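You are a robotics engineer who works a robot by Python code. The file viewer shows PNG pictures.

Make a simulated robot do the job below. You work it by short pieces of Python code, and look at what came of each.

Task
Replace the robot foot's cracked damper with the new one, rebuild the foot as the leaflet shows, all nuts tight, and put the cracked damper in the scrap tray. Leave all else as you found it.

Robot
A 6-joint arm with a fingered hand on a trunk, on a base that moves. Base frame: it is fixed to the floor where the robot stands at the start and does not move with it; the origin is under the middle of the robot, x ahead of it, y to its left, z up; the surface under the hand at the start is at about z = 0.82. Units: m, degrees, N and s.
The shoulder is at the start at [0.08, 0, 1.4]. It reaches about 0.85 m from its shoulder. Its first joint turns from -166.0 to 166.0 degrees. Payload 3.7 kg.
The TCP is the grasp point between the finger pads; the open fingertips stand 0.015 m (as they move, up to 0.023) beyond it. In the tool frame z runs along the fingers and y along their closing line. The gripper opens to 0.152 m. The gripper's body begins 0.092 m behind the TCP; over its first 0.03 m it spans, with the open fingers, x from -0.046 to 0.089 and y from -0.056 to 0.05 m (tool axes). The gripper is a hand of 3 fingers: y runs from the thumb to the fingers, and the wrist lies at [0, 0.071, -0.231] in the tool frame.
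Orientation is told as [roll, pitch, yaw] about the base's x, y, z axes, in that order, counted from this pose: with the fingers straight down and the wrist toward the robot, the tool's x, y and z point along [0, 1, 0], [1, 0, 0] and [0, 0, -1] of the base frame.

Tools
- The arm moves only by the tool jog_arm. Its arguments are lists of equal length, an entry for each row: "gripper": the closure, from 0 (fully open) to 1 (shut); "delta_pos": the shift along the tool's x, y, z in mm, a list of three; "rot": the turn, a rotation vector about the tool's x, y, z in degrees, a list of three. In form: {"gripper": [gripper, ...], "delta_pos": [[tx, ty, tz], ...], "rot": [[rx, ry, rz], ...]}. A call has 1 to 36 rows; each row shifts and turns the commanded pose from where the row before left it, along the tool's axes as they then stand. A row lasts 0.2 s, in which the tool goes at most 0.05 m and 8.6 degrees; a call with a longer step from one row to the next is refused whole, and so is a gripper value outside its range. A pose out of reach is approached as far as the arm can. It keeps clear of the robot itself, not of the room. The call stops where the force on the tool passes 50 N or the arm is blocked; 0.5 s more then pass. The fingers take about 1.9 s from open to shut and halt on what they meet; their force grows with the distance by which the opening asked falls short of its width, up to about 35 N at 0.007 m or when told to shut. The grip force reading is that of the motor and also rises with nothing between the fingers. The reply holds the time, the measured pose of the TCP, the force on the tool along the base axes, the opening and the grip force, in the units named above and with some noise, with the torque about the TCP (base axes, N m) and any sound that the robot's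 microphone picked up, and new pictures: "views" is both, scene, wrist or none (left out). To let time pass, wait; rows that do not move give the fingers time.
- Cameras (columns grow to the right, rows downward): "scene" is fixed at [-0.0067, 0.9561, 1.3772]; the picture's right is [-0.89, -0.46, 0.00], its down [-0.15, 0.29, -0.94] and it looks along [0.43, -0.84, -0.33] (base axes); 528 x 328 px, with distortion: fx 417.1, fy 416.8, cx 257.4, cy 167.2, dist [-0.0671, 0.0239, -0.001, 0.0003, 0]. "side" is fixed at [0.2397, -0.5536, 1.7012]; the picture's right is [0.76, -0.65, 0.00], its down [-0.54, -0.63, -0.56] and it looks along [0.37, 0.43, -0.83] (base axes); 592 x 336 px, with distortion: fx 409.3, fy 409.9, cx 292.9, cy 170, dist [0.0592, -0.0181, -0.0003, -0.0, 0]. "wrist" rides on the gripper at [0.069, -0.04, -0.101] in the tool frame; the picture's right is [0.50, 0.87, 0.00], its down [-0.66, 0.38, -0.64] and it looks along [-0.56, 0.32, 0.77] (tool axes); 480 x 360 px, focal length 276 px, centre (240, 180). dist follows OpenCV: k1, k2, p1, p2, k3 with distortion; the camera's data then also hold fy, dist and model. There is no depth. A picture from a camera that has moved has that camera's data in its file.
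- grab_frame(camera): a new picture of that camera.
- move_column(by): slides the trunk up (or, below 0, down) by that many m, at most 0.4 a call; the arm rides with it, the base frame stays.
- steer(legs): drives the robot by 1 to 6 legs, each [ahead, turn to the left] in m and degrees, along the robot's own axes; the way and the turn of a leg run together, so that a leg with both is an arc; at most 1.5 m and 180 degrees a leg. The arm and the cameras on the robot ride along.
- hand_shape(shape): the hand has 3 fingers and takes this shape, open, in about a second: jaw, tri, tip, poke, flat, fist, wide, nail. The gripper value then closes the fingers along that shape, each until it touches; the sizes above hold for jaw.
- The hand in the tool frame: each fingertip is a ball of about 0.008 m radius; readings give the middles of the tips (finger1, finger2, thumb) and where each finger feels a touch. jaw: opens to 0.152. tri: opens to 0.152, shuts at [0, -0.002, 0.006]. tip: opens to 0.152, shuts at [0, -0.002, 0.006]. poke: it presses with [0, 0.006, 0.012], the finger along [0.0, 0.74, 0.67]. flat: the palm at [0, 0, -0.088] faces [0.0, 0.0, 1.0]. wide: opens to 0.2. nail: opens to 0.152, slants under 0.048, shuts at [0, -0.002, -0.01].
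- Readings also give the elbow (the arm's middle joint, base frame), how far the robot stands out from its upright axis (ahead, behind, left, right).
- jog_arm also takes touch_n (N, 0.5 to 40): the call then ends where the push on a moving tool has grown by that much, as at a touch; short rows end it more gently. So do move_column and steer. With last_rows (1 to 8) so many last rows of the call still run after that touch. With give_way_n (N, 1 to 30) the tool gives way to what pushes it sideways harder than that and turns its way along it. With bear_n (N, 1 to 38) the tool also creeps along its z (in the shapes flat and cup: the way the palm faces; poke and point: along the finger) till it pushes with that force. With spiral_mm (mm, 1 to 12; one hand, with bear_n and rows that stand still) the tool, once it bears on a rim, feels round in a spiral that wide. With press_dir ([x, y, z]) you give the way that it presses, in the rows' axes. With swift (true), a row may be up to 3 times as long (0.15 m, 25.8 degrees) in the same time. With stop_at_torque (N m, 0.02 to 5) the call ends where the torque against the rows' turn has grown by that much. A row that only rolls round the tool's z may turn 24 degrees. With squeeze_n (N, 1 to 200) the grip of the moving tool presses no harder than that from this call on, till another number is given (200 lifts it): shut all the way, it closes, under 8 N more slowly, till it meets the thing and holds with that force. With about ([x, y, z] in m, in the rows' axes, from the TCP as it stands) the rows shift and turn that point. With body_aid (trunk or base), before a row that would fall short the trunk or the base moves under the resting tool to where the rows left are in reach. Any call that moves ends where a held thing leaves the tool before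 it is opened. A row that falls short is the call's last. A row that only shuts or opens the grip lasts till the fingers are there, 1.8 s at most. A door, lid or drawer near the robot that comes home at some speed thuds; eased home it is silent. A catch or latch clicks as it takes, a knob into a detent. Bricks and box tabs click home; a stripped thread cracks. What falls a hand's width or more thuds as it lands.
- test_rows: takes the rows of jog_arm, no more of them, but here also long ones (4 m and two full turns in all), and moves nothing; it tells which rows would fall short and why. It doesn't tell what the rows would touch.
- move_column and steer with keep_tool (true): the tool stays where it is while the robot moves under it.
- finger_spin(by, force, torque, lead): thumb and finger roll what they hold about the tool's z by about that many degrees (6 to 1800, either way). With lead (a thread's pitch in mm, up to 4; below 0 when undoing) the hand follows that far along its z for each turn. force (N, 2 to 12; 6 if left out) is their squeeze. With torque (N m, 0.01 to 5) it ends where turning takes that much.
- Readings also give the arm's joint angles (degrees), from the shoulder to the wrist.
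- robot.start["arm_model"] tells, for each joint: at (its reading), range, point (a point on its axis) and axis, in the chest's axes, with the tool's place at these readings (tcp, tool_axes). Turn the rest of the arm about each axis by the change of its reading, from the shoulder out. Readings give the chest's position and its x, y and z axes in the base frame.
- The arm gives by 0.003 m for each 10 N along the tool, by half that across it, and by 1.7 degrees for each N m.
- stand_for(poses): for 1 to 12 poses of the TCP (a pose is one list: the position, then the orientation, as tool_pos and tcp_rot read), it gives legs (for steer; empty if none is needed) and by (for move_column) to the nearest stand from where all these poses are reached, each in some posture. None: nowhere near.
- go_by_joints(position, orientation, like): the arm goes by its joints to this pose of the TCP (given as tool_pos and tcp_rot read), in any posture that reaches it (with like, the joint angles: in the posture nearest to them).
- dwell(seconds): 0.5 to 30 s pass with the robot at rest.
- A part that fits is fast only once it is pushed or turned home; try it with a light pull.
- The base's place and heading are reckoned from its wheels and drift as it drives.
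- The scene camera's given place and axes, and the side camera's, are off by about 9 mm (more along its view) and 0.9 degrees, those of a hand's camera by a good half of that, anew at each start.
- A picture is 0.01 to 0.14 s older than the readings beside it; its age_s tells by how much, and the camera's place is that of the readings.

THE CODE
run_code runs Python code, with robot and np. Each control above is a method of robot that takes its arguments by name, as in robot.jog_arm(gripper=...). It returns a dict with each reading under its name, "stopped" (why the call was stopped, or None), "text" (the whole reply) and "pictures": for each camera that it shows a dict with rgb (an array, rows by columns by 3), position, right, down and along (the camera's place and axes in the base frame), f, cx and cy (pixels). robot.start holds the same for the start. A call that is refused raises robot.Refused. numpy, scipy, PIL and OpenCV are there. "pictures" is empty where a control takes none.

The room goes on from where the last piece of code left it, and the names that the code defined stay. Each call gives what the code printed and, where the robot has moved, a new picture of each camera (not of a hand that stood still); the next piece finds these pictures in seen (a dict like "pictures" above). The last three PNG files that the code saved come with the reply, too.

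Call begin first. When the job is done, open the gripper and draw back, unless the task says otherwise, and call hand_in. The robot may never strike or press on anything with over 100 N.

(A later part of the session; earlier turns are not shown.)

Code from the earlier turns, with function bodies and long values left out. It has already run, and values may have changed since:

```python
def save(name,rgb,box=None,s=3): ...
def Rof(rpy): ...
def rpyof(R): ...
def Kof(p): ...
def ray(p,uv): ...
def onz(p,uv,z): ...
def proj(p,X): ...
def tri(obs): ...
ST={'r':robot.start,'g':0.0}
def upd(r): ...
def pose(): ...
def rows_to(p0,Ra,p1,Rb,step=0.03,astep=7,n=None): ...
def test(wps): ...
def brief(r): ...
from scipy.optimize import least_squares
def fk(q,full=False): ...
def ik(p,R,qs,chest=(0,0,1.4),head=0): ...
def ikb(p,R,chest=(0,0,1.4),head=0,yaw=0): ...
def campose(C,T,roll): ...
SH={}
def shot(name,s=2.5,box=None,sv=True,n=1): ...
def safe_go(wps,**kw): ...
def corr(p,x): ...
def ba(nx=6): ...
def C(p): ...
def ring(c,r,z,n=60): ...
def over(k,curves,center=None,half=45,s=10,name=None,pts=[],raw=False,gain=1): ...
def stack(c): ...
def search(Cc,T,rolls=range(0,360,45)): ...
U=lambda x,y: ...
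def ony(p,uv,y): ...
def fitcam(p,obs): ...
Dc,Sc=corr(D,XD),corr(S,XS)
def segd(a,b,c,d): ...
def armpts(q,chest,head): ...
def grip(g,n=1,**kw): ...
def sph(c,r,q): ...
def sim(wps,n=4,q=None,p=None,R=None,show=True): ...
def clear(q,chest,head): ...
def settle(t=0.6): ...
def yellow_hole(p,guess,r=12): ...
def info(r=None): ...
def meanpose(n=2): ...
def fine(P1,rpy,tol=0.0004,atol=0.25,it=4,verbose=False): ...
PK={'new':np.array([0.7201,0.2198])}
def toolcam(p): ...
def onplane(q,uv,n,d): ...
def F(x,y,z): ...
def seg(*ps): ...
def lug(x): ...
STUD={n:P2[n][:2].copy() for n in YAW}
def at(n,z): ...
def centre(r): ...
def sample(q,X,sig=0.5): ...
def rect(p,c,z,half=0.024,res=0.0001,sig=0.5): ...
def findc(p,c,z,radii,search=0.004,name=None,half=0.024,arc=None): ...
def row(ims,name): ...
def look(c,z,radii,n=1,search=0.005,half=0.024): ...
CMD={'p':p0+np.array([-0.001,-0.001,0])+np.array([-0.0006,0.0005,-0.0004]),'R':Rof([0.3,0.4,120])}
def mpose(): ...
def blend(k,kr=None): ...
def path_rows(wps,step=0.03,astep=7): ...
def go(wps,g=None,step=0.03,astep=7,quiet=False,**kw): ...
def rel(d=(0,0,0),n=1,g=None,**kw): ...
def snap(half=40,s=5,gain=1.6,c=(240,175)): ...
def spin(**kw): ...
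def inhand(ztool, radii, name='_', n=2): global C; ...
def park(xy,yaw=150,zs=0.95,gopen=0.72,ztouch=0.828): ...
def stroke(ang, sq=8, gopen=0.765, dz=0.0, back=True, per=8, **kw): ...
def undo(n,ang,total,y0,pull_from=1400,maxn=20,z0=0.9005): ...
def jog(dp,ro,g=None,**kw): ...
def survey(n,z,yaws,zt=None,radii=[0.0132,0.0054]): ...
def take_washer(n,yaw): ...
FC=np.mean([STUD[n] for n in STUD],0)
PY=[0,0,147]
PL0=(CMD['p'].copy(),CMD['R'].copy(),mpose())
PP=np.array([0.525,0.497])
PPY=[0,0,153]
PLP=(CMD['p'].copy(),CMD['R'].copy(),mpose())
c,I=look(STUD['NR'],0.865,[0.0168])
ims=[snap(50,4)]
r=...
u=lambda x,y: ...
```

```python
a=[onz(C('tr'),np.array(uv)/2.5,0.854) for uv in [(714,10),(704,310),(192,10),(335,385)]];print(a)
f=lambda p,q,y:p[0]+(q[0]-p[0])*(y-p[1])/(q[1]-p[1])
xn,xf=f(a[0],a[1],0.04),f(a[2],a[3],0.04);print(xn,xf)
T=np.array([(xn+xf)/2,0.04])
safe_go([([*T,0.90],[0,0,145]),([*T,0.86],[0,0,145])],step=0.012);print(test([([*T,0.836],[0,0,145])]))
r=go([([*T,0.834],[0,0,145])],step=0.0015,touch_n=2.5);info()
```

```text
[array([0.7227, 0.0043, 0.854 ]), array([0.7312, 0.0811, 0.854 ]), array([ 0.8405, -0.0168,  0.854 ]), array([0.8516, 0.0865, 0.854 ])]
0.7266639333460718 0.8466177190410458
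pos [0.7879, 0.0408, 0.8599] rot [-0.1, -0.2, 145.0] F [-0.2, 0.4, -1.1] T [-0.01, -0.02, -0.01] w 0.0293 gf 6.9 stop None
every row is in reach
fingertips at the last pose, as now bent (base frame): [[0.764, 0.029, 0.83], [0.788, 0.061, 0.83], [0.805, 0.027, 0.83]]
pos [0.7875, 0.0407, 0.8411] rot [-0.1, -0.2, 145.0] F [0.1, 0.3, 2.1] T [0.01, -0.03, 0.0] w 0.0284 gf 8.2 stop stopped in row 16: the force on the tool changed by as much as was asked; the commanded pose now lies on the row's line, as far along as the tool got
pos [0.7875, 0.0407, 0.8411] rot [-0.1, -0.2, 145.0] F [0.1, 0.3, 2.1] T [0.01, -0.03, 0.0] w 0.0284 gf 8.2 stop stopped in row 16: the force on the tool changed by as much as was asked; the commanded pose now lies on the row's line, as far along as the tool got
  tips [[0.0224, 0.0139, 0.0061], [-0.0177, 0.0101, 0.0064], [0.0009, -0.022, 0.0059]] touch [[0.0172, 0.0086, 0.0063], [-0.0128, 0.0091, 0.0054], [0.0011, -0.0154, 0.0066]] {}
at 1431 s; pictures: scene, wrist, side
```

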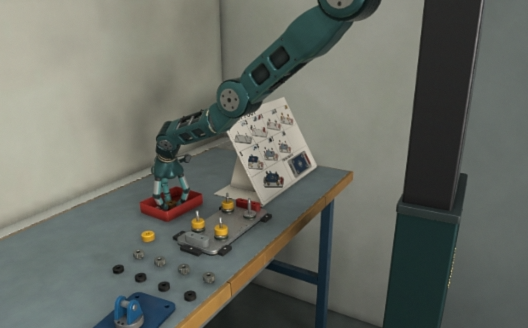

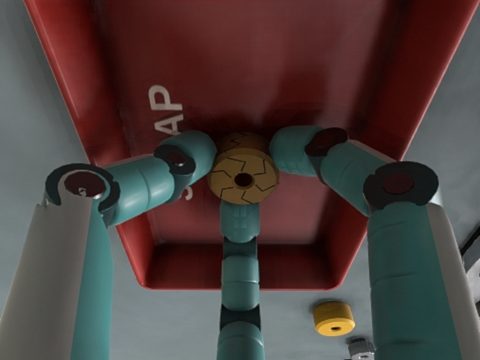

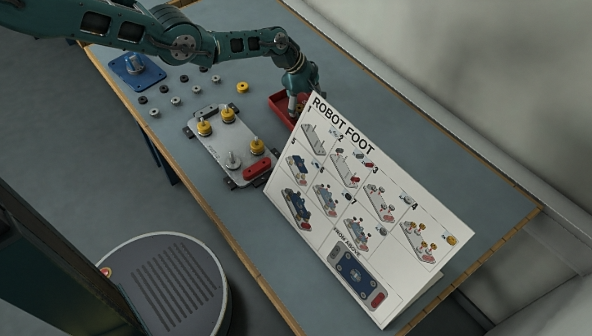

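```python
grip(0.73,3);info()
go([([*T,0.88],[0,0,145])],step=0.005,touch_n=4);safe_go([([*T,0.93],[0,0,145])],quiet=True);settle();shot('tr2',2)
safe_go([([*PK['new'],0.93],[0,0,145]),([*PK['new'],0.862],[0,0,145])],g=0.68,step=0.02,quiet=True);settle()
c,I=look(PK['new'],0.8375,[0.0168,0.0052]);print(c,mpose()[0]);I.save('a.png')
```

```text
pos [0.7859, 0.0401, 0.8415] rot [-0.1, -0.2, 145.0] F [-1.1, -0.2, 0.5] T [-0.03, -0.03, -0.01] w 0.0403 gf 0.0 stop None
  tips [[0.0256, 0.0153, 0.0061], [-0.0247, 0.0141, 0.0063], [-0.0004, -0.0295, 0.0064]] touch None {}
pos [0.786, 0.0396, 0.8806] rot [-0.1, -0.2, 145.0] F [0.1, 1.1, 0.1] T [0.0, -0.02, 0.01] w 0.0403 gf 0.0 stop None
[0.7204 0.22  ] [0.7198 0.2204 0.8624]
at 1440 s; pictures: scene, wrist, side, tr2.png, a.png
```

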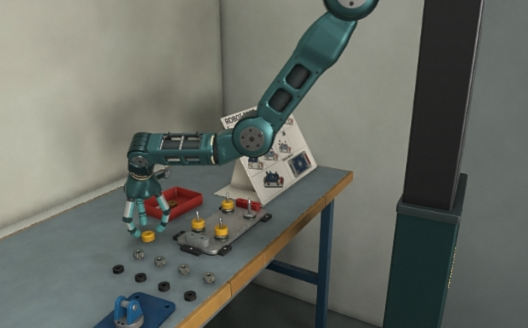

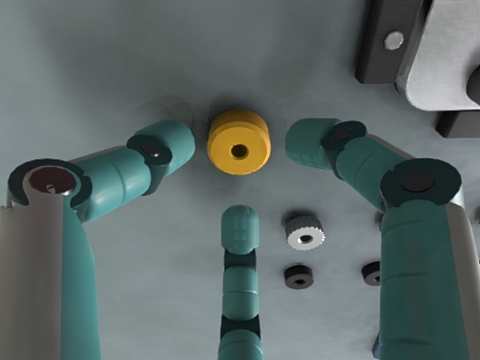

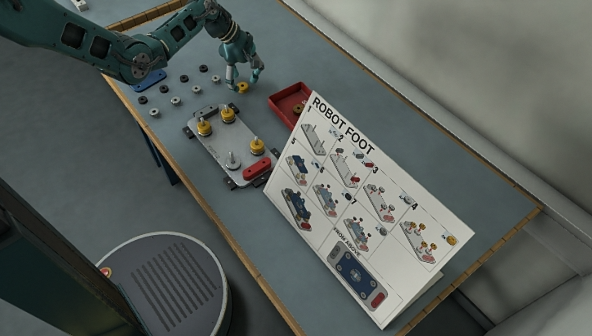

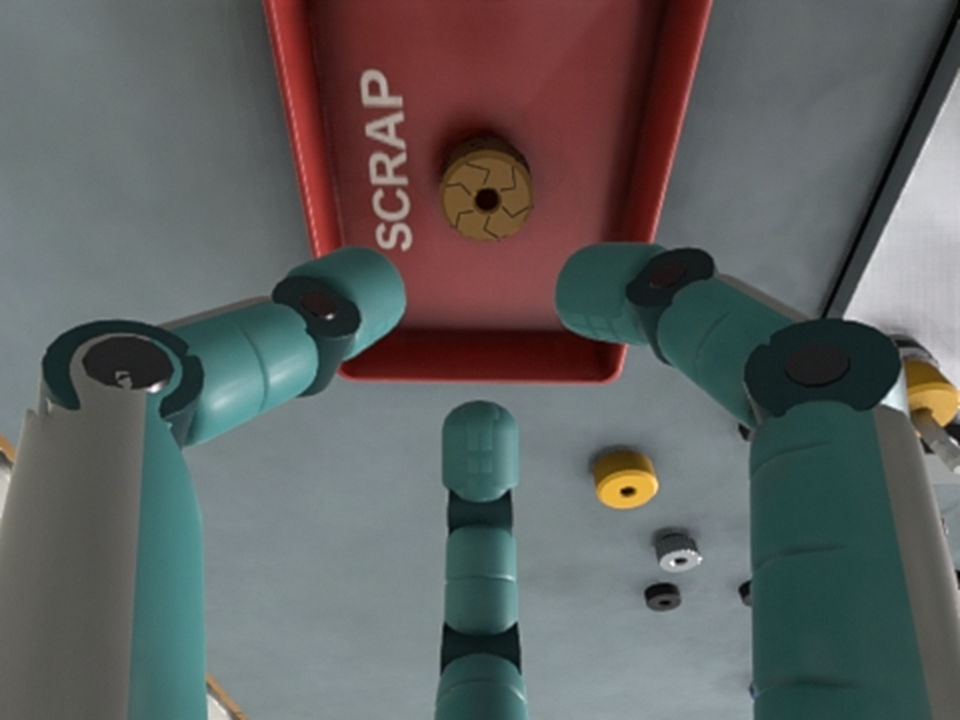

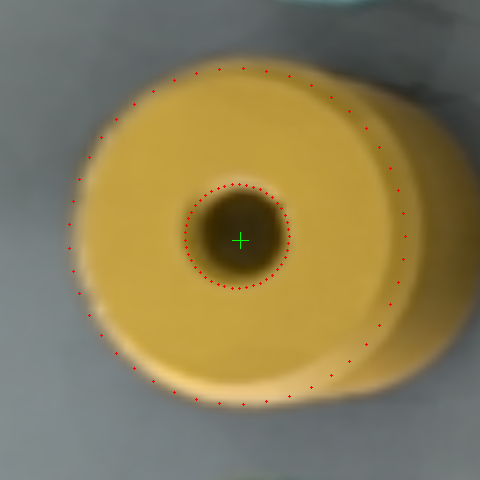

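```python
go([([0.7203,0.220,0.8385],[0,0,145])],step=0.004,touch_n=3)
r=grip(1.0,1,squeeze_n=10);r=grip(1.0,3);info();zg=mpose()[0][2]
rel((0,0,0.03),n=6)
safe_go([([0.72,0.22,0.95],[0,0,145]),([0.58,0.07,0.95],[0,0,110]),(at('NR',0.95),[0,0,90])],step=0.02,quiet=True);settle()
off,I=inhand(zg-0.838,[0.0158,0.0052]);print(off,centre(ST['r']));I.save('a.png')
def target(n,off,z,yaw): return at(n,z)-Rof([0,0,yaw])@np.r_[off,0]
go([(target('NR',off,0.945,90),[0,0,90])],step=0.004);settle()
shot('_',sv=False,n=2);p,R=mpose();h=p+R@np.r_[off,0]
over('_',[ring(h,0.003,0.895),ring(h,0.004,0.8475),ring(h,0.019,0.8475)],(240,135),50,9,'b.png');
```

```text
pos [0.7201, 0.2205, 0.8379] rot [-0.1, 0.0, 145.0] F [0.1, 0.4, 1.2] T [0.01, 0.0, 0.04] w 0.0475 gf 0.1 stop None
pos [0.7203, 0.2205, 0.8381] rot [-0.1, 0.0, 145.0] F [-0.6, -0.7, -0.2] T [0.0, -0.01, -0.02] w 0.0285 gf 7.1 stop None
  tips [[0.0196, 0.0117, 0.0057], [-0.0189, 0.0104, 0.0057], [-0.0003, -0.0221, 0.0062]] touch [[0.0147, 0.0091, 0.0052], [-0.0142, 0.0085, 0.0064], [0.0008, -0.0164, 0.0054]] {}
[-0.0018  0.0004] (array([0.0007, 0.0001]), np.float64(0.02218042023567944))
pos [0.5269, 0.0016, 0.9452] rot [-0.1, -0.1, 90.1] F [0.3, 0.2, -0.3] T [0.0, 0.02, 0.01] w 0.0282 gf 6.4 stop None
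at 1452 s; pictures: scene, wrist, side, a.png, b.png
```

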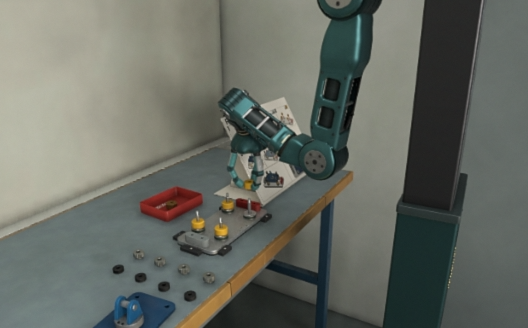

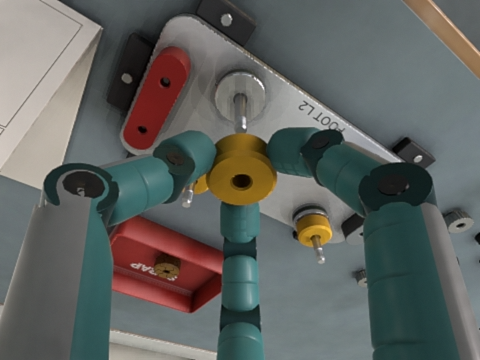

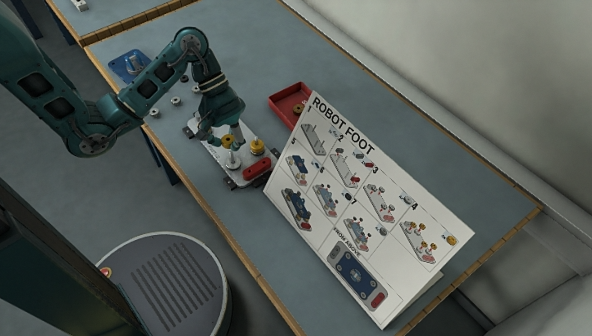

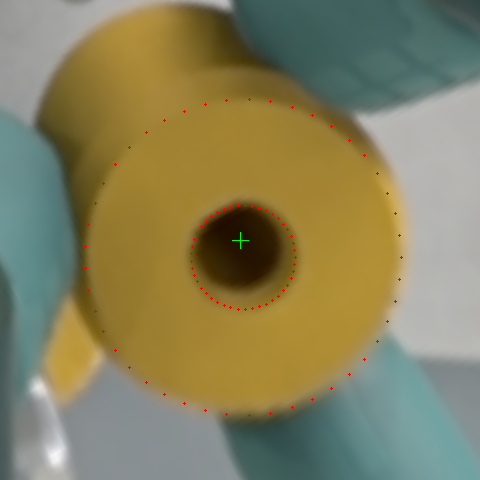

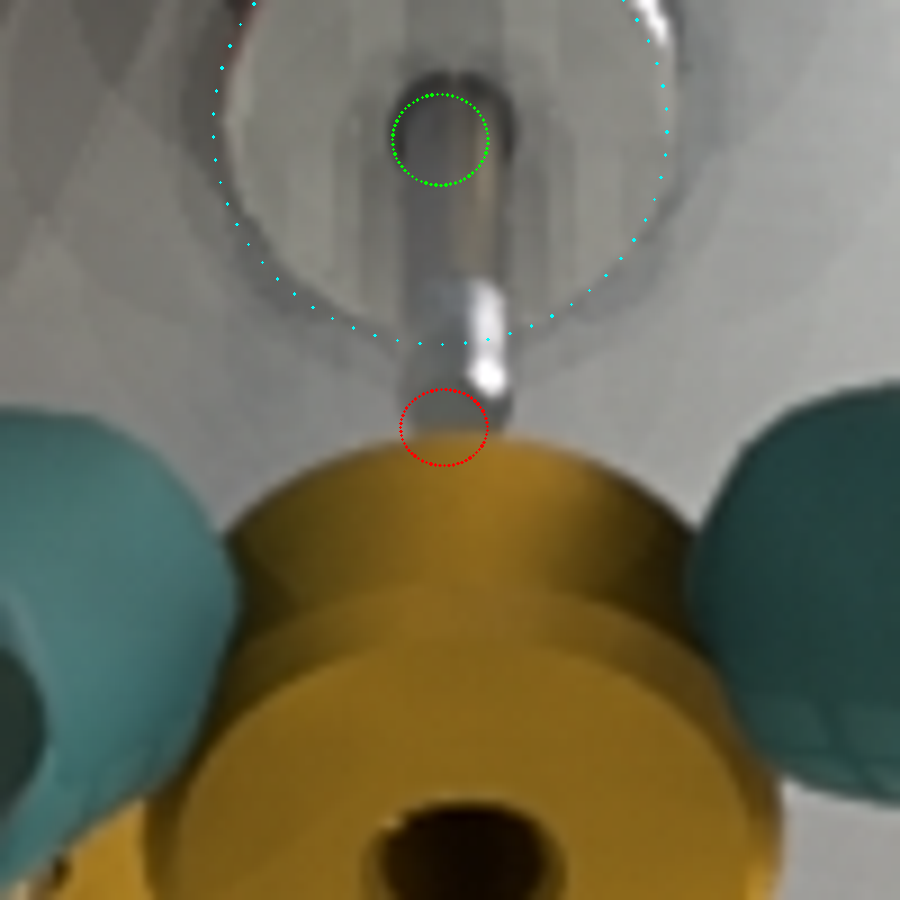

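```python
off=np.array([-0.0008,0.0])
go([(target('NR',off,0.920,90),[0,0,90])],step=0.005)
r=go([(target('NR',off,0.895,90),[0,0,90])],step=0.0015,touch_n=4);r=settle();info();print(r.get('mean force'))
row([snap(50,6)],'a.png')
```

```text
pos [0.5286, 0.0012, 0.9201] rot [-0.1, -0.1, 90.1] F [-0.1, 1.1, -0.1] T [0.0, -0.01, -0.04] w 0.0281 gf 7.2 stop None
pos [0.5284, 0.0014, 0.8937] rot [-0.1, -0.1, 90.1] F [0.5, 0.2, -0.4] T [-0.03, -0.01, 0.0] w 0.0278 gf 8.7 stop None
pos [0.5284, 0.0014, 0.8935] rot [-0.1, -0.1, 90.1] F [0.2, 1.0, -0.5] T [0.03, -0.01, 0.01] w 0.0278 gf 9.5 stop None
  tips [[0.0196, 0.0117, 0.0057], [-0.0189, 0.0104, 0.0057], [-0.0003, -0.0221, 0.0062]] touch [[0.015, 0.0092, 0.0057], [-0.0141, 0.0085, 0.0063], [-0.0001, -0.016, 0.0056]] {}
[-0.16, -0.04, -0.02]
at 1458 s; pictures: scene, wrist, side, a.png
```

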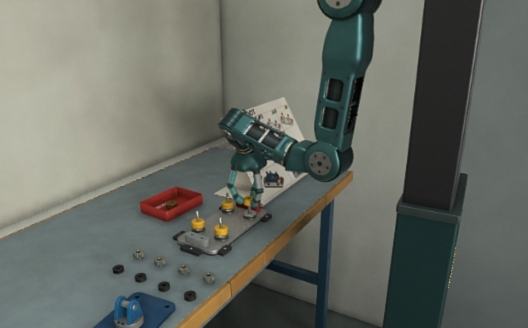

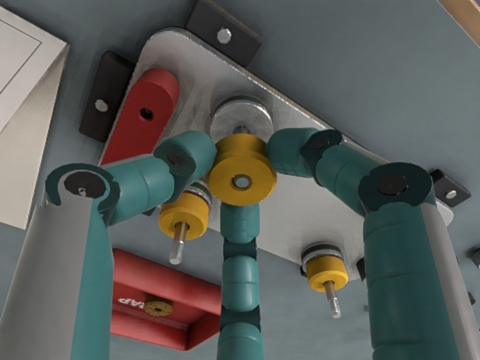

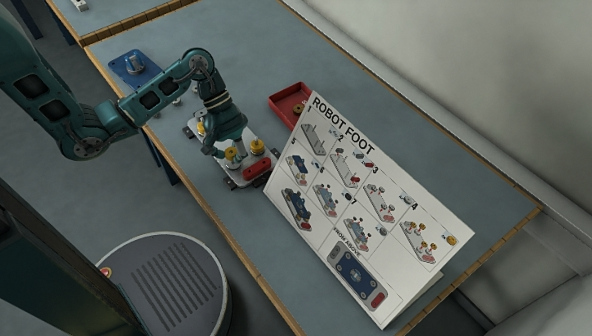

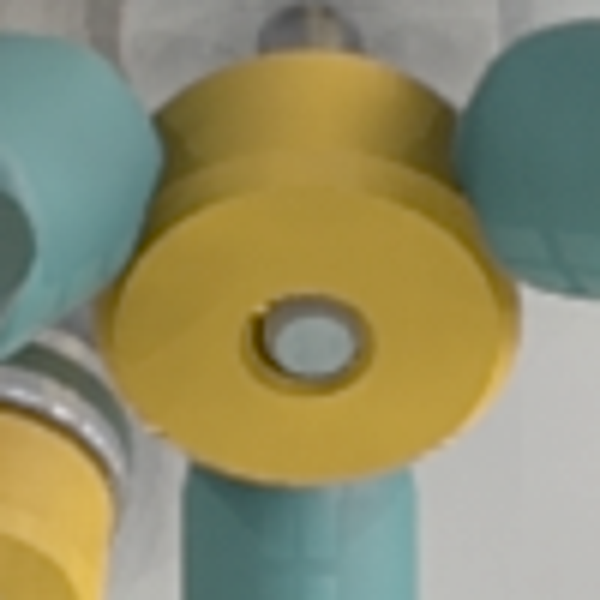

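```python
r=go([(target('NR',off,0.858,90),[0,0,90])],step=0.002,touch_n=4);r=settle();info();print(r.get('mean force'))
grip(0.69,3)
go([(at('NR',0.93),[0,0,90])],step=0.006,touch_n=5)
safe_go([([0.55,0.03,0.95],[0,0,115])],g=0.3,quiet=True);settle();shot('d4',2.5,n=3)
```

```text
pos [0.5293, 0.0031, 0.8657] rot [-0.1, -0.1, 90.1] F [-0.1, -0.3, 1.2] T [0.01, 0.05, -0.01] w 0.0282 gf 10.4 stop stopped in row 17: the force on the tool changed by as much as was asked; the commanded pose now lies on the row's line, as far along as the tool got
pos [0.5293, 0.0031, 0.8656] rot [-0.1, -0.1, 90.1] F [0.3, -0.2, 0.4] T [-0.01, 0.0, 0.01] w 0.0284 gf 9.8 stop None
  tips [[0.0195, 0.0113, 0.0066], [-0.0189, 0.0104, 0.0057], [0.0001, -0.0212, 0.0056]] touch [[0.0147, 0.0085, 0.0066], [-0.0141, 0.0091, 0.0068], [0.0002, -0.016, 0.0069]] {}
[-0.18, 0.14, 0.91]
pos [0.5275, 0.0019, 0.9293] rot [-0.1, -0.1, 90.1] F [-0.2, -0.1, -0.1] T [0.0, -0.04, -0.02] w 0.046 gf 0.1 stop None
at 1469 s; pictures: scene, wrist, side, d4.png
```

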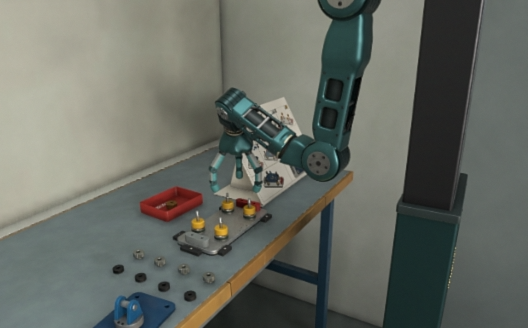

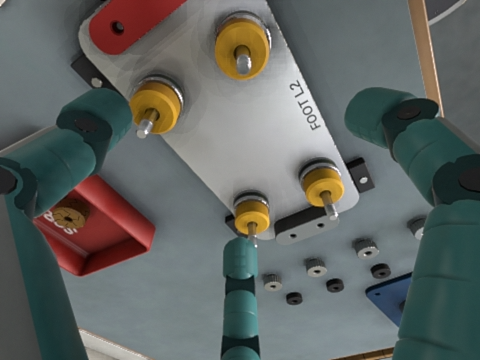

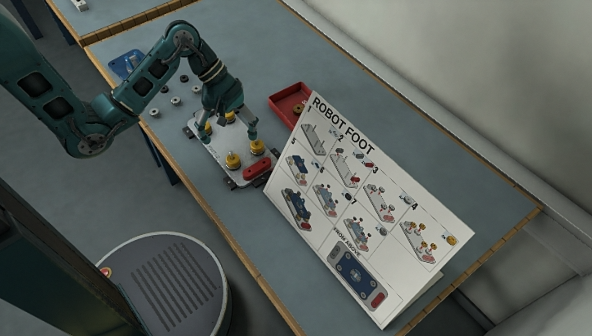

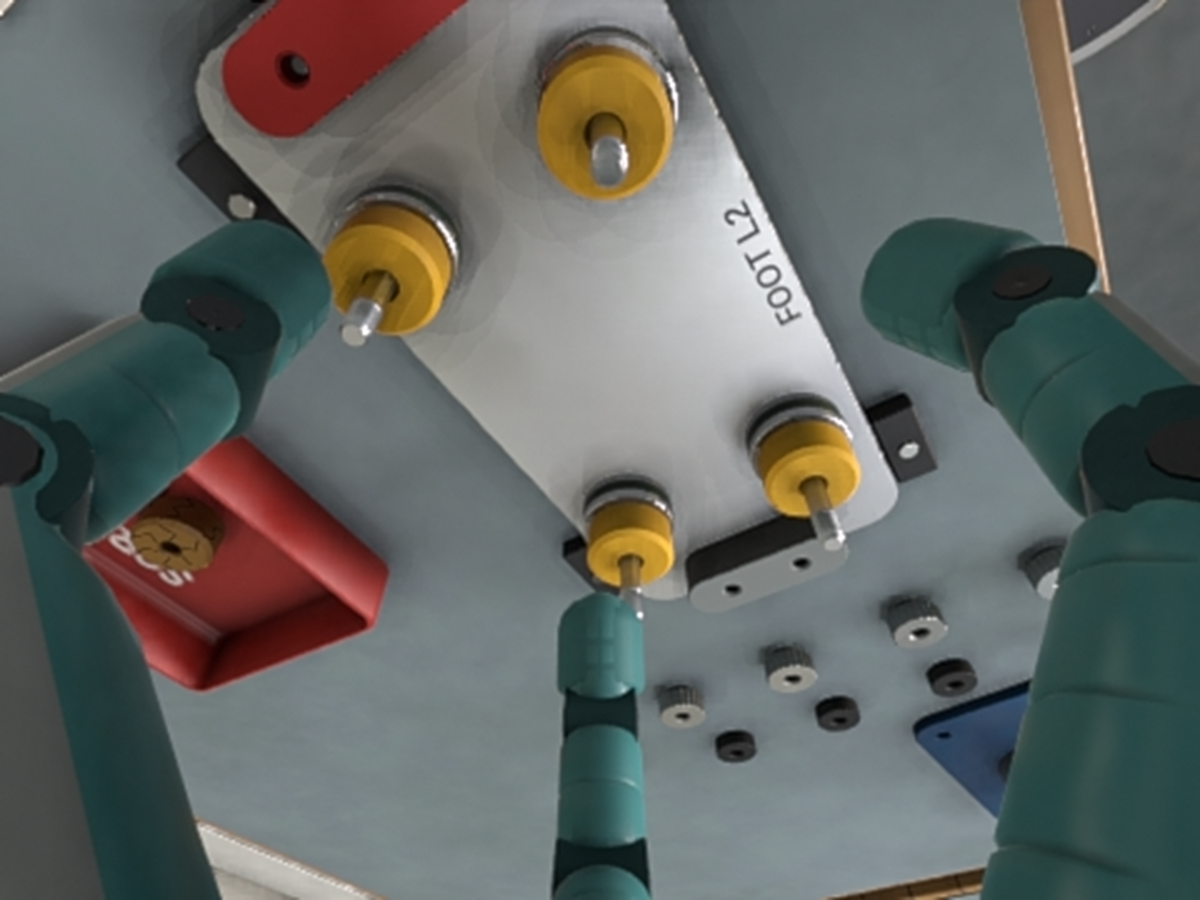

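```python
safe_go([([0.56,0.2,0.96],[0,0,140]),([*PP,0.96],PPY),([*PP,0.875],PPY)],g=0.5,step=0.025,quiet=True);settle()
c,I=look(PP,0.8435,[0.028],n=2,half=0.045);print(c,mpose()[0],PLP[2][0])
G=np.array([(c[0]+PLP[2][0][0]-0.001)/2,(c[1]+PLP[2][0][1]-0.001)/2]);print(G)
go([([*G,0.852],PPY)],step=0.006,quiet=True)
r=go([([*G,0.838],PPY)],step=0.0015,touch_n=2.5);print(r.get('touch'))
rel((0,0,0.0008))
r=grip(1.0,1,squeeze_n=22);r=grip(1.0,4);info();print(centre(r))
r=rel((0,0,0.03),n=12);r=settle();info();shot('pl8',2,n=2)
```

```text
[0.5208 0.496 ] [0.5248 0.4965 0.874 ] [0.5246 0.4956 0.8445]
[0.5222 0.4953]
pos [0.5233, 0.4958, 0.8442] rot [0.1, 0.0, 152.9] F [0.1, -0.5, -0.2] T [0.01, -0.03, -0.02] w 0.0746 gf 0.1 stop stopped in row 8: the force on the tool changed by as much as was asked; the commanded pose now lies on the row's line, as far along as the tool got
[None, [-0.0402, 0.0235, 0.016], None]
pos [0.5237, 0.4948, 0.8452] rot [0.1, 0.0, 152.8] F [0.5, -1.0, -0.2] T [-0.02, 0.0, 0.0] w 0.0469 gf 21.9 stop None
  tips [[0.0294, 0.0167, 0.0063], [-0.0276, 0.0156, 0.0053], [-0.0006, -0.0305, 0.0049]] touch [[0.0235, 0.0142, 0.0064], [-0.023, 0.0141, 0.006], [-0.0001, -0.0246, 0.0049]] {}
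(array([0.0012, 0.0015]), np.float64(0.03205044111013299))
pos [0.5229, 0.4946, 0.8743] rot [0.1, 0.0, 152.9] F [-0.2, 0.5, -5.5] T [0.0, -0.06, -0.02] w 0.0468 gf 22.2 stop None
  tips [[0.0294, 0.0167, 0.0063], [-0.0276, 0.0156, 0.0053], [-0.0006, -0.0305, 0.0049]] touch [[0.0245, 0.0136, 0.006], [-0.0234, 0.0143, 0.0062], [0.0002, -0.0245, 0.006]] {}
at 1485 s; pictures: scene, wrist, side, pl8.png
```

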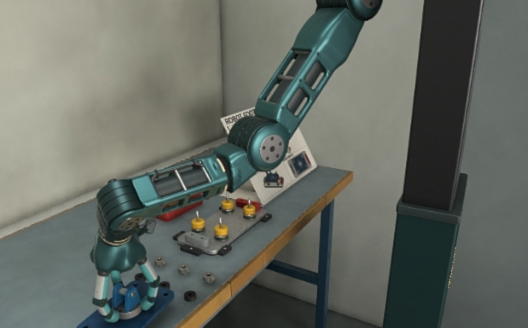

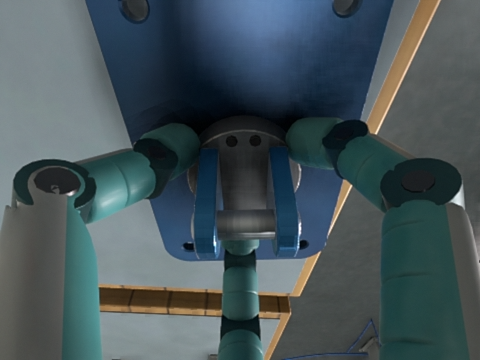

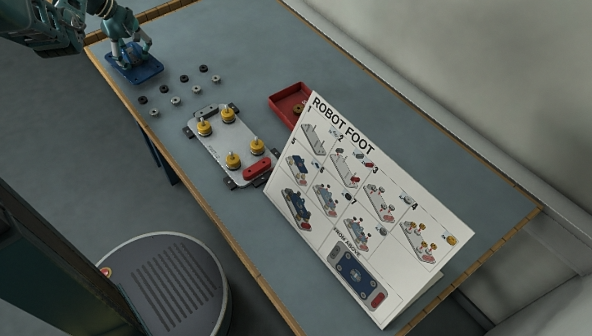

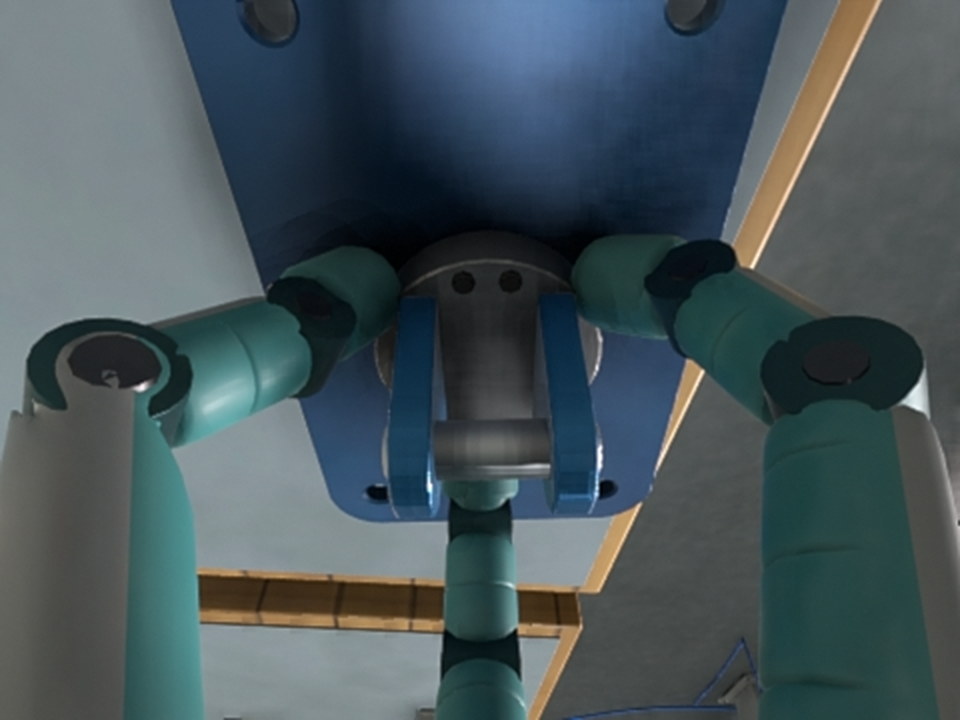

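```python
def tz(k,uv,z): return onz(toolcam(k),np.array(uv)/2,z)[:2]
H8=np.array([tz('pl8',uv,0.016) for uv in [(268,17),(694,6),(377,493),(604,490)]])
H3=np.array([tz('pl3',uv,0.0165) for uv in [(277,4),(699,-2),(377,490),(605,489)]])
print(H8,H3,np.linalg.norm(H8[0]-H8[1]),np.linalg.norm(H8[0]-H8[2]))
SP=np.array([STUD[n] for n in ('FR','NR','FL','NL')])
def solve(H):
    def res(x):
        R=Rof([0,0,x[2]]);return ((H@R[:2,:2].T+x[:2])-SP).ravel()*1000
    s=least_squares(res,[*FC,147]);return s.x,s.fun.round(1)
x8,e8=solve(H8);x3,e3=solve(H3);print(x8,e8,x3,e3)
print('reference pose',SH['pl2']['tp'],rpyof(SH['pl2']['tR']),SH['pl3']['tp'],rpyof(SH['pl3']['tR']),PL0[0],rpyof(PL0[1]))
safe_go([([*PP,0.945],PPY),([0.55,0.3,0.945],PY),([*x8[:2],0.945],[0,0,x8[2]])],step=0.018)
go([([*x8[:2],0.924],[0,0,x8[2]])],step=0.003,touch_n=4);settle();shot('pl9',2,n=2)
```

```text
[[ 0.0408 -0.0688]
 [ 0.081  -0.0027]
 [-0.0791  0.0042]
 [-0.0391  0.0712]] [[ 0.0441 -0.0694]
 [ 0.0829 -0.0036]
 [-0.0778  0.0024]
 [-0.0389  0.0706]] 0.07734726604265162 0.14040448842713574
[  0.5718   0.0707 145.7178] [ 0.9 -1.  -0.4  0.1  0.5 -0.1 -1.   1. ] [  0.5719   0.0727 146.3553] [ 0.5 -1.7  0.1 -0.5  0.7  0.3 -1.3  1.9]
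reference pose [0.5711 0.0708 0.9112] [  0.   -0.1 146.7] [0.5702 0.0711 0.9241] [ -0.1  -0.1 147. ] [0.5709 0.071  0.8903] [  0.    -0.04 147.02]
pos [0.5717, 0.0695, 0.9427] rot [-0.1, -0.2, 145.6] F [0.3, 0.0, -5.0] T [-0.01, -0.02, 0.02] w 0.0473 gf 21.5 stop None
pos [0.5728, 0.0699, 0.9241] rot [0.0, -0.1, 145.6] F [0.2, -0.2, -5.1] T [-0.01, -0.01, 0.0] w 0.0474 gf 21.9 stop None
at 1494 s; pictures: scene, wrist, side, pl9.png
```

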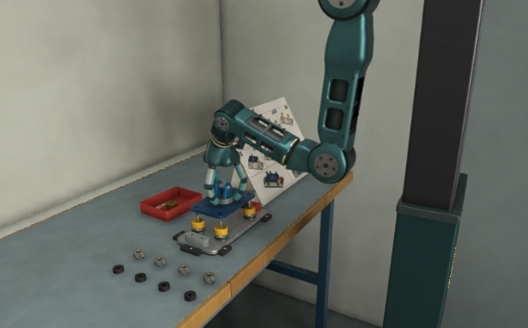

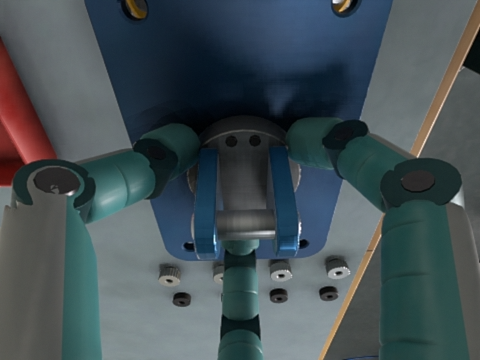

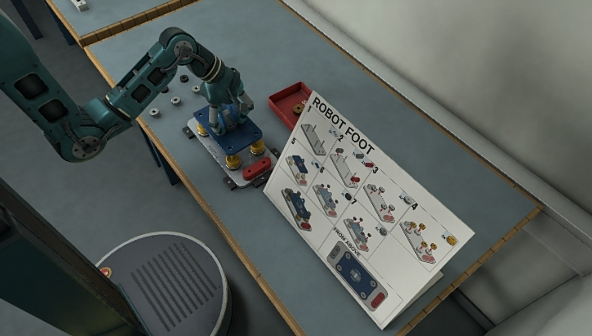

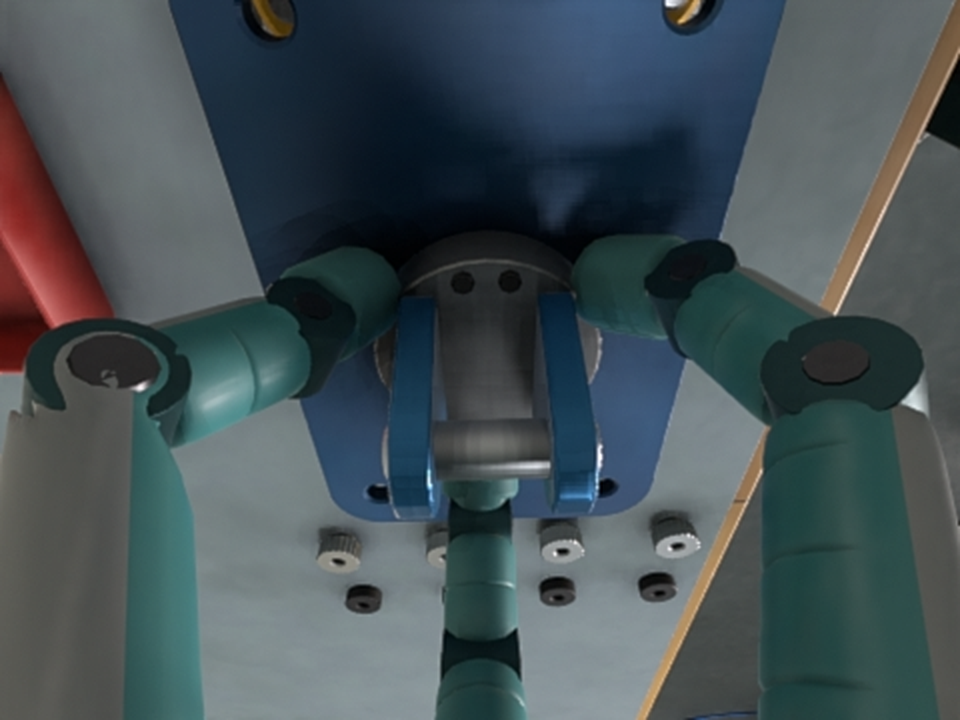

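```python
PT_=np.array([0.5712,0.0698]);PYY=[0,0,145.9]
go([([*PT_,0.922],PYY)],step=0.002,quiet=True);settle();shot('pl10',sv=False,n=2)
r=go([([*PT_,0.910],PYY)],step=0.001,touch_n=5);r=settle(0.8);info();print(r.get('mean force'));shot('pl11',2,n=2)
save('a.png',SH['pl10']['rgb'],(100,0,380,40),4)
```

```text
pos [0.5713, 0.07, 0.9098] rot [-0.1, -0.2, 145.9] F [1.6, 0.1, -5.0] T [0.03, 0.0, -0.07] w 0.0474 gf 21.6 stop None
pos [0.5718, 0.0701, 0.9099] rot [0.0, -0.2, 146.0] F [0.9, -0.6, -4.0] T [0.03, 0.0, 0.0] w 0.0472 gf 22.5 stop None
  tips [[0.0286, 0.0162, 0.0053], [-0.0276, 0.0156, 0.0053], [-0.0006, -0.0305, 0.0049]] touch [[0.0241, 0.0141, 0.0068], [-0.0224, 0.0142, 0.0061], [0.0002, -0.0249, 0.0052]] {}
[0.28, 0.72, -5.18]
at 1499 s; pictures: scene, wrist, side, pl11.png, a.png
```

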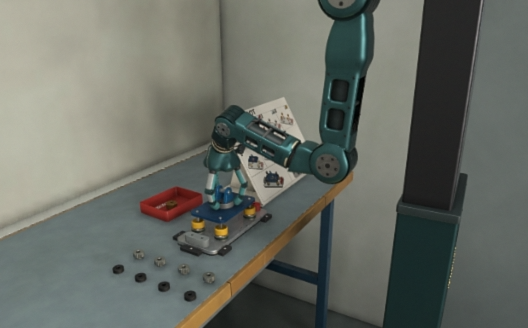

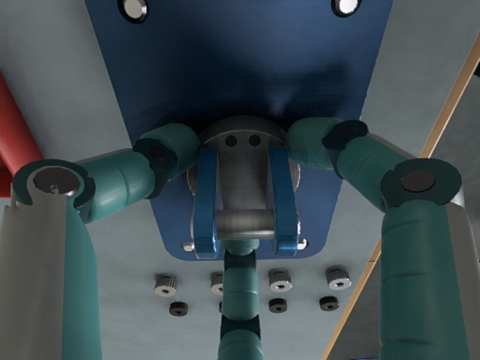

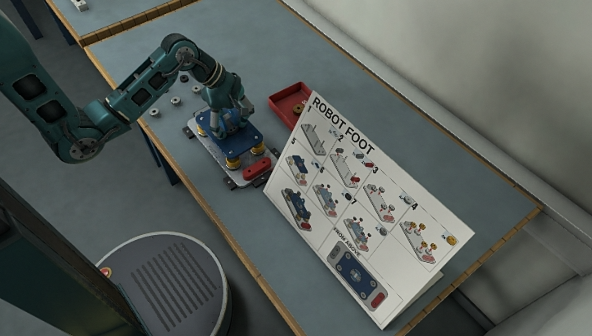

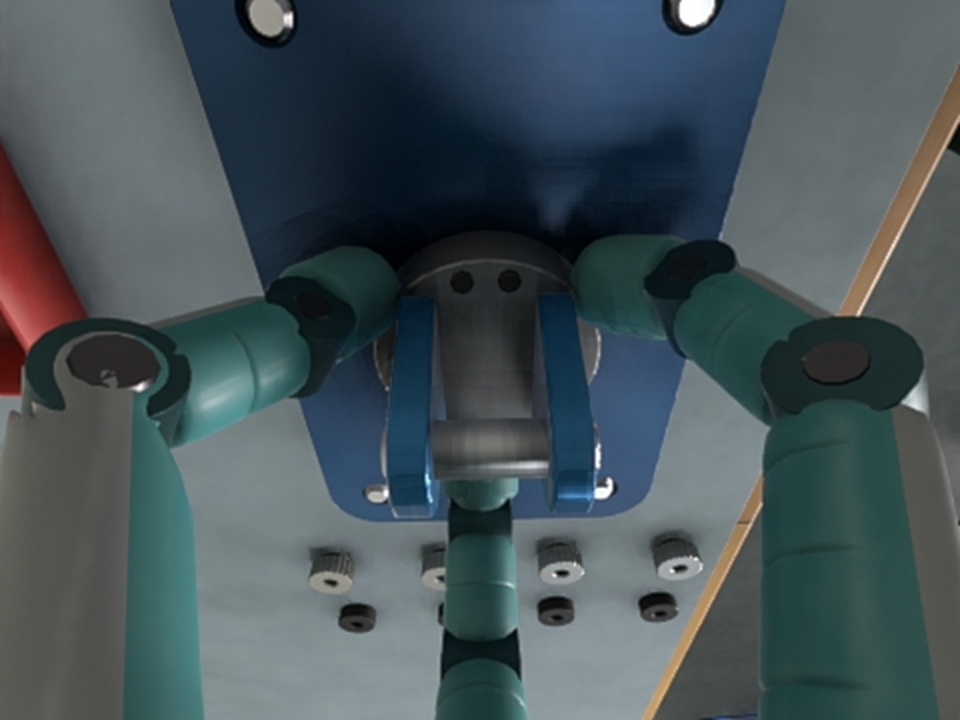

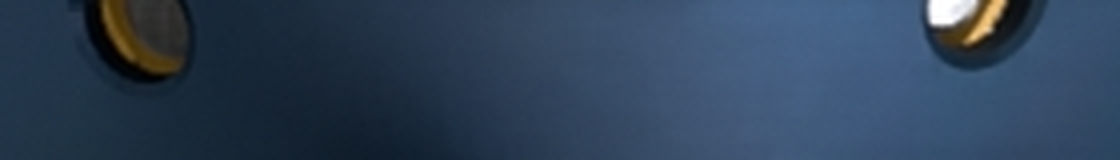

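```python
r=go([([*PT_,0.884],PYY)],step=0.0015,touch_n=6)
for i in range(5):
    r=settle(0.6);print(r['tool_pos'],r.get('mean force'))
    if r['mean force'][2]>-0.5: break
    rel((0,0,-0.001))
grip(0.5,3);info()
go([([*PT_,0.96],PYY)],step=0.008,touch_n=6);settle();shot('pl12',2,n=2)
def hover_part(key,ztop,radii,yaw=150,g=0.72):
    p=CMD['p'];xy=PK[key][:2]
    safe_go([([p[0],p[1],0.965],None),([0.56,0.2,0.965],[0,0,max(rpyof(CMD['R'])[2],130)]),([*xy,0.95],[0,0,yaw]),([*xy,0.86],[0,0,yaw])],g=g,step=0.025,quiet=True);settle()
    c,I=look(xy,ztop,radii,search=0.006);print(key,c,mpose()[0]);return c,I
c,I=hover_part('wFL',0.830,[0.0128,0.0052]);I.save('a.png')
```

```text
pos [0.5709, 0.0698, 0.8897] rot [0.0, -0.2, 146.0] F [0.5, 1.2, -4.9] T [0.0, 0.01, -0.04] w 0.0477 gf 22.2 stop stopped in row 17: the force on the tool changed by as much as was asked; the commanded pose now lies on the row's line, as far along as the tool got
[0.5709, 0.0699, 0.8898] [-0.64, 0.28, -4.32]
[0.5707, 0.0698, 0.8897] [1.17, 1.37, -3.39]
[0.5708, 0.0698, 0.8894] [0.41, 0.89, 2.32]
pos [0.5703, 0.0702, 0.8892] rot [0.0, -0.2, 146.2] F [0.3, 0.5, 0.2] T [0.0, 0.01, -0.01] w 0.0755 gf 0.1 stop None
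  tips [[0.0396, 0.023, 0.0057], [-0.04, 0.023, 0.0061], [-0.0005, -0.0463, 0.0059]] touch None {}
pos [0.5699, 0.0694, 0.9615] rot [-0.1, -0.2, 146.2] F [0.3, -0.4, 0.0] T [0.01, 0.0, 0.02] w 0.0755 gf 0.0 stop None
wFL [0.6796 0.3676] [0.6788 0.3714 0.8612]
at 1517 s; pictures: scene, wrist, side, pl12.png, a.png
```

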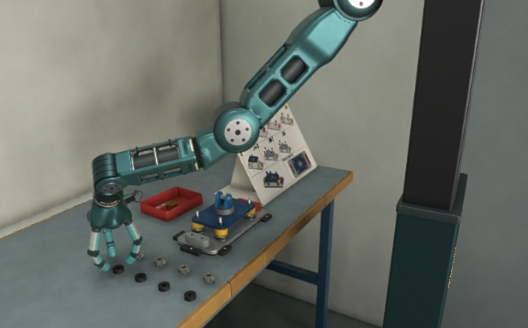

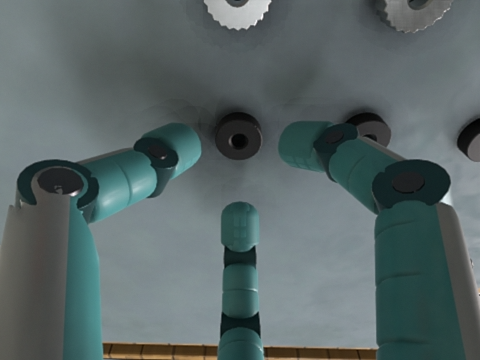

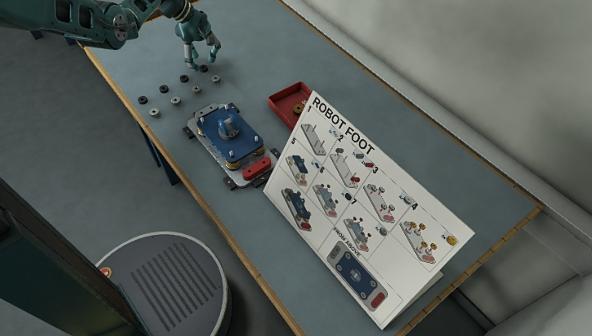

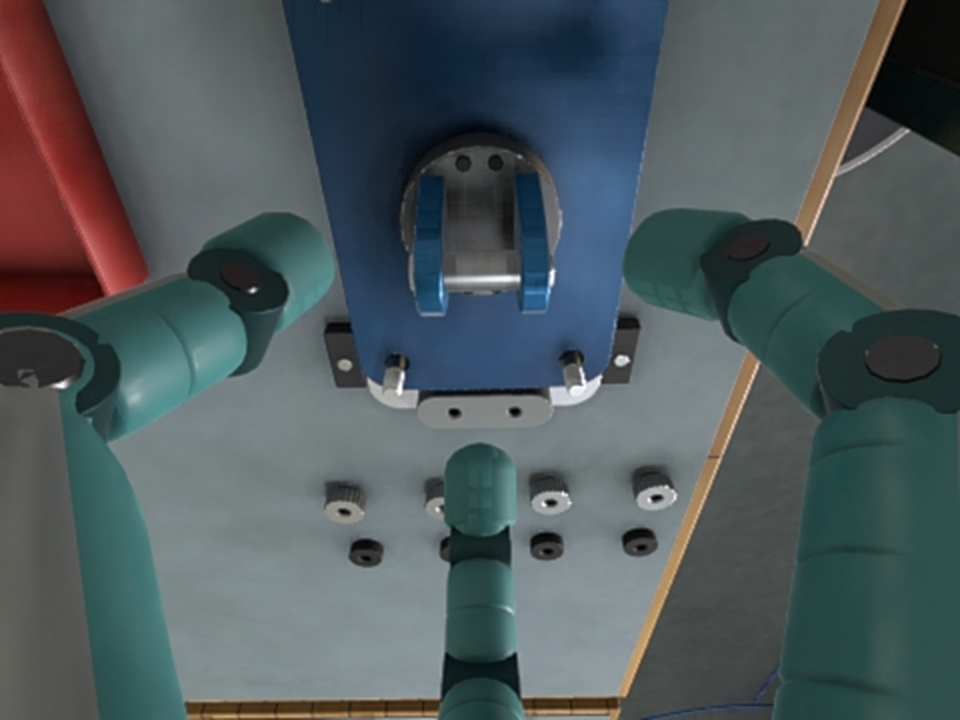

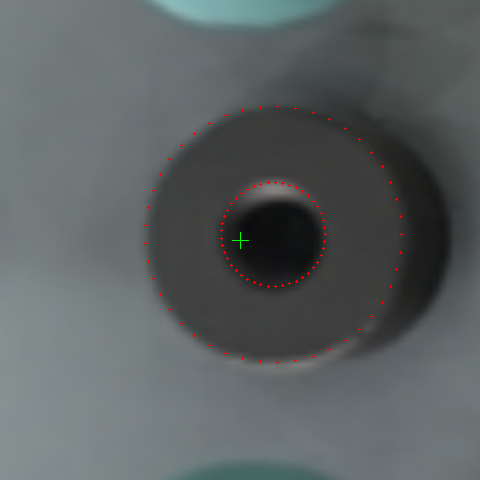

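```python
def pick_table(c,yaw=150,sq=6,lift=0.0):
    go([([*c,0.845],[0,0,yaw])],step=0.005,quiet=True)
    r=go([([*c,0.829],[0,0,yaw])],step=0.0015,touch_n=2.5,quiet=True);print(r.get('touch'))
    assert r['stopped'] and r['tool_pos'][2]<0.839
    if lift: rel((0,0,lift))
    r=grip(1.0,1,squeeze_n=sq);r=grip(1.0,3);info()
    r=rel((0,0,0.024),n=8);assert r['width']>0.017
    return r
def carry(n,yaw):
    p=CMD['p']
    safe_go([([p[0],p[1],0.965],None),([0.56,0.2,0.965],[0,0,max(yaw,135)]),(at(n,0.965),[0,0,yaw]),(at(n,0.935),[0,0,yaw])],step=0.02,quiet=True);r=settle()
    assert r['width']>0.017
def offs(zt,radii):
    o,I=inhand(zt,radii);t=centre(ST['r'])[0];print('cam',o.round(4),'tips',t.round(4))
    ev=np.array([0.866,-0.5]);el=np.array([0.5,0.866])
    return el*(o@el)+ev*(0.6*(o@ev)+0.4*(t@ev)),I
pick_table(c+np.array([0,0.0008]));carry('FL',120)
off,I=offs(0.0058,[0.0128,0.0052]);I.save('a.png')
go([(target('FL',off,0.916,120),[0,0,120])],step=0.004);settle();ims=[snap(45,5,gain=2,c=(240,160))]
r=go([(target('FL',off,0.884,120),[0,0,120])],step=0.0012,touch_n=3);r=settle();info();print(r.get('mean force'))
ims.append(snap(45,5,gain=2,c=(240,160)));row(ims,'b.png')
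```

```text
pos [0.6799, 0.3698, 0.8371] rot [-0.4, 0.0, 150.3] F [0.1, -0.3, 0.4] T [-0.03, -0.03, -0.01] w 0.0422 gf 0.0 stop stopped in row 8: the force on the tool changed by as much as was asked; the commanded pose now lies on the row's line, as far along as the tool got
None
pos [0.6799, 0.3698, 0.8369] rot [-0.4, 0.0, 150.3] F [0.4, -0.7, 0.4] T [-0.04, 0.01, -0.01] w 0.0221 gf 5.8 stop None
  tips [[0.0162, 0.0097, 0.0062], [-0.0171, 0.0106, 0.0061], [-0.0006, -0.0194, 0.006]] touch [[0.0099, 0.0056, 0.0065], [-0.0115, 0.0062, 0.0054], [-0.0005, -0.0123, 0.0059]] {}
cam [-0.0042  0.0014] tips [-0.0007  0.0001]
pos [0.6099, 0.1365, 0.9169] rot [0.1, -0.2, 120.1] F [0.1, -0.2, -1.2] T [-0.02, 0.01, -0.01] w 0.0222 gf 5.8 stop None
pos [0.6097, 0.1373, 0.9065] rot [0.1, -0.2, 120.2] F [0.6, 2.4, -0.6] T [0.02, -0.02, -0.01] w 0.0219 gf 6.1 stop stopped in row 10: the force on the tool changed by as much as was asked; the commanded pose now lies on the row's line, as far along as the tool got
pos [0.6107, 0.1373, 0.908] rot [0.1, -0.2, 120.2] F [0.4, 2.0, -0.2] T [0.0, 0.01, 0.0] w 0.022 gf 6.0 stop None
  tips [[0.0162, 0.0097, 0.0062], [-0.0171, 0.0106, 0.0061], [-0.0006, -0.0194, 0.006]] touch [[0.0101, 0.0062, 0.0057], [-0.0118, 0.0067, 0.0058], [0.0008, -0.012, 0.0059]] {}
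[0.35, 1.76, -0.38]
at 1536 s; pictures: scene, wrist, side, a.png, b.png
```

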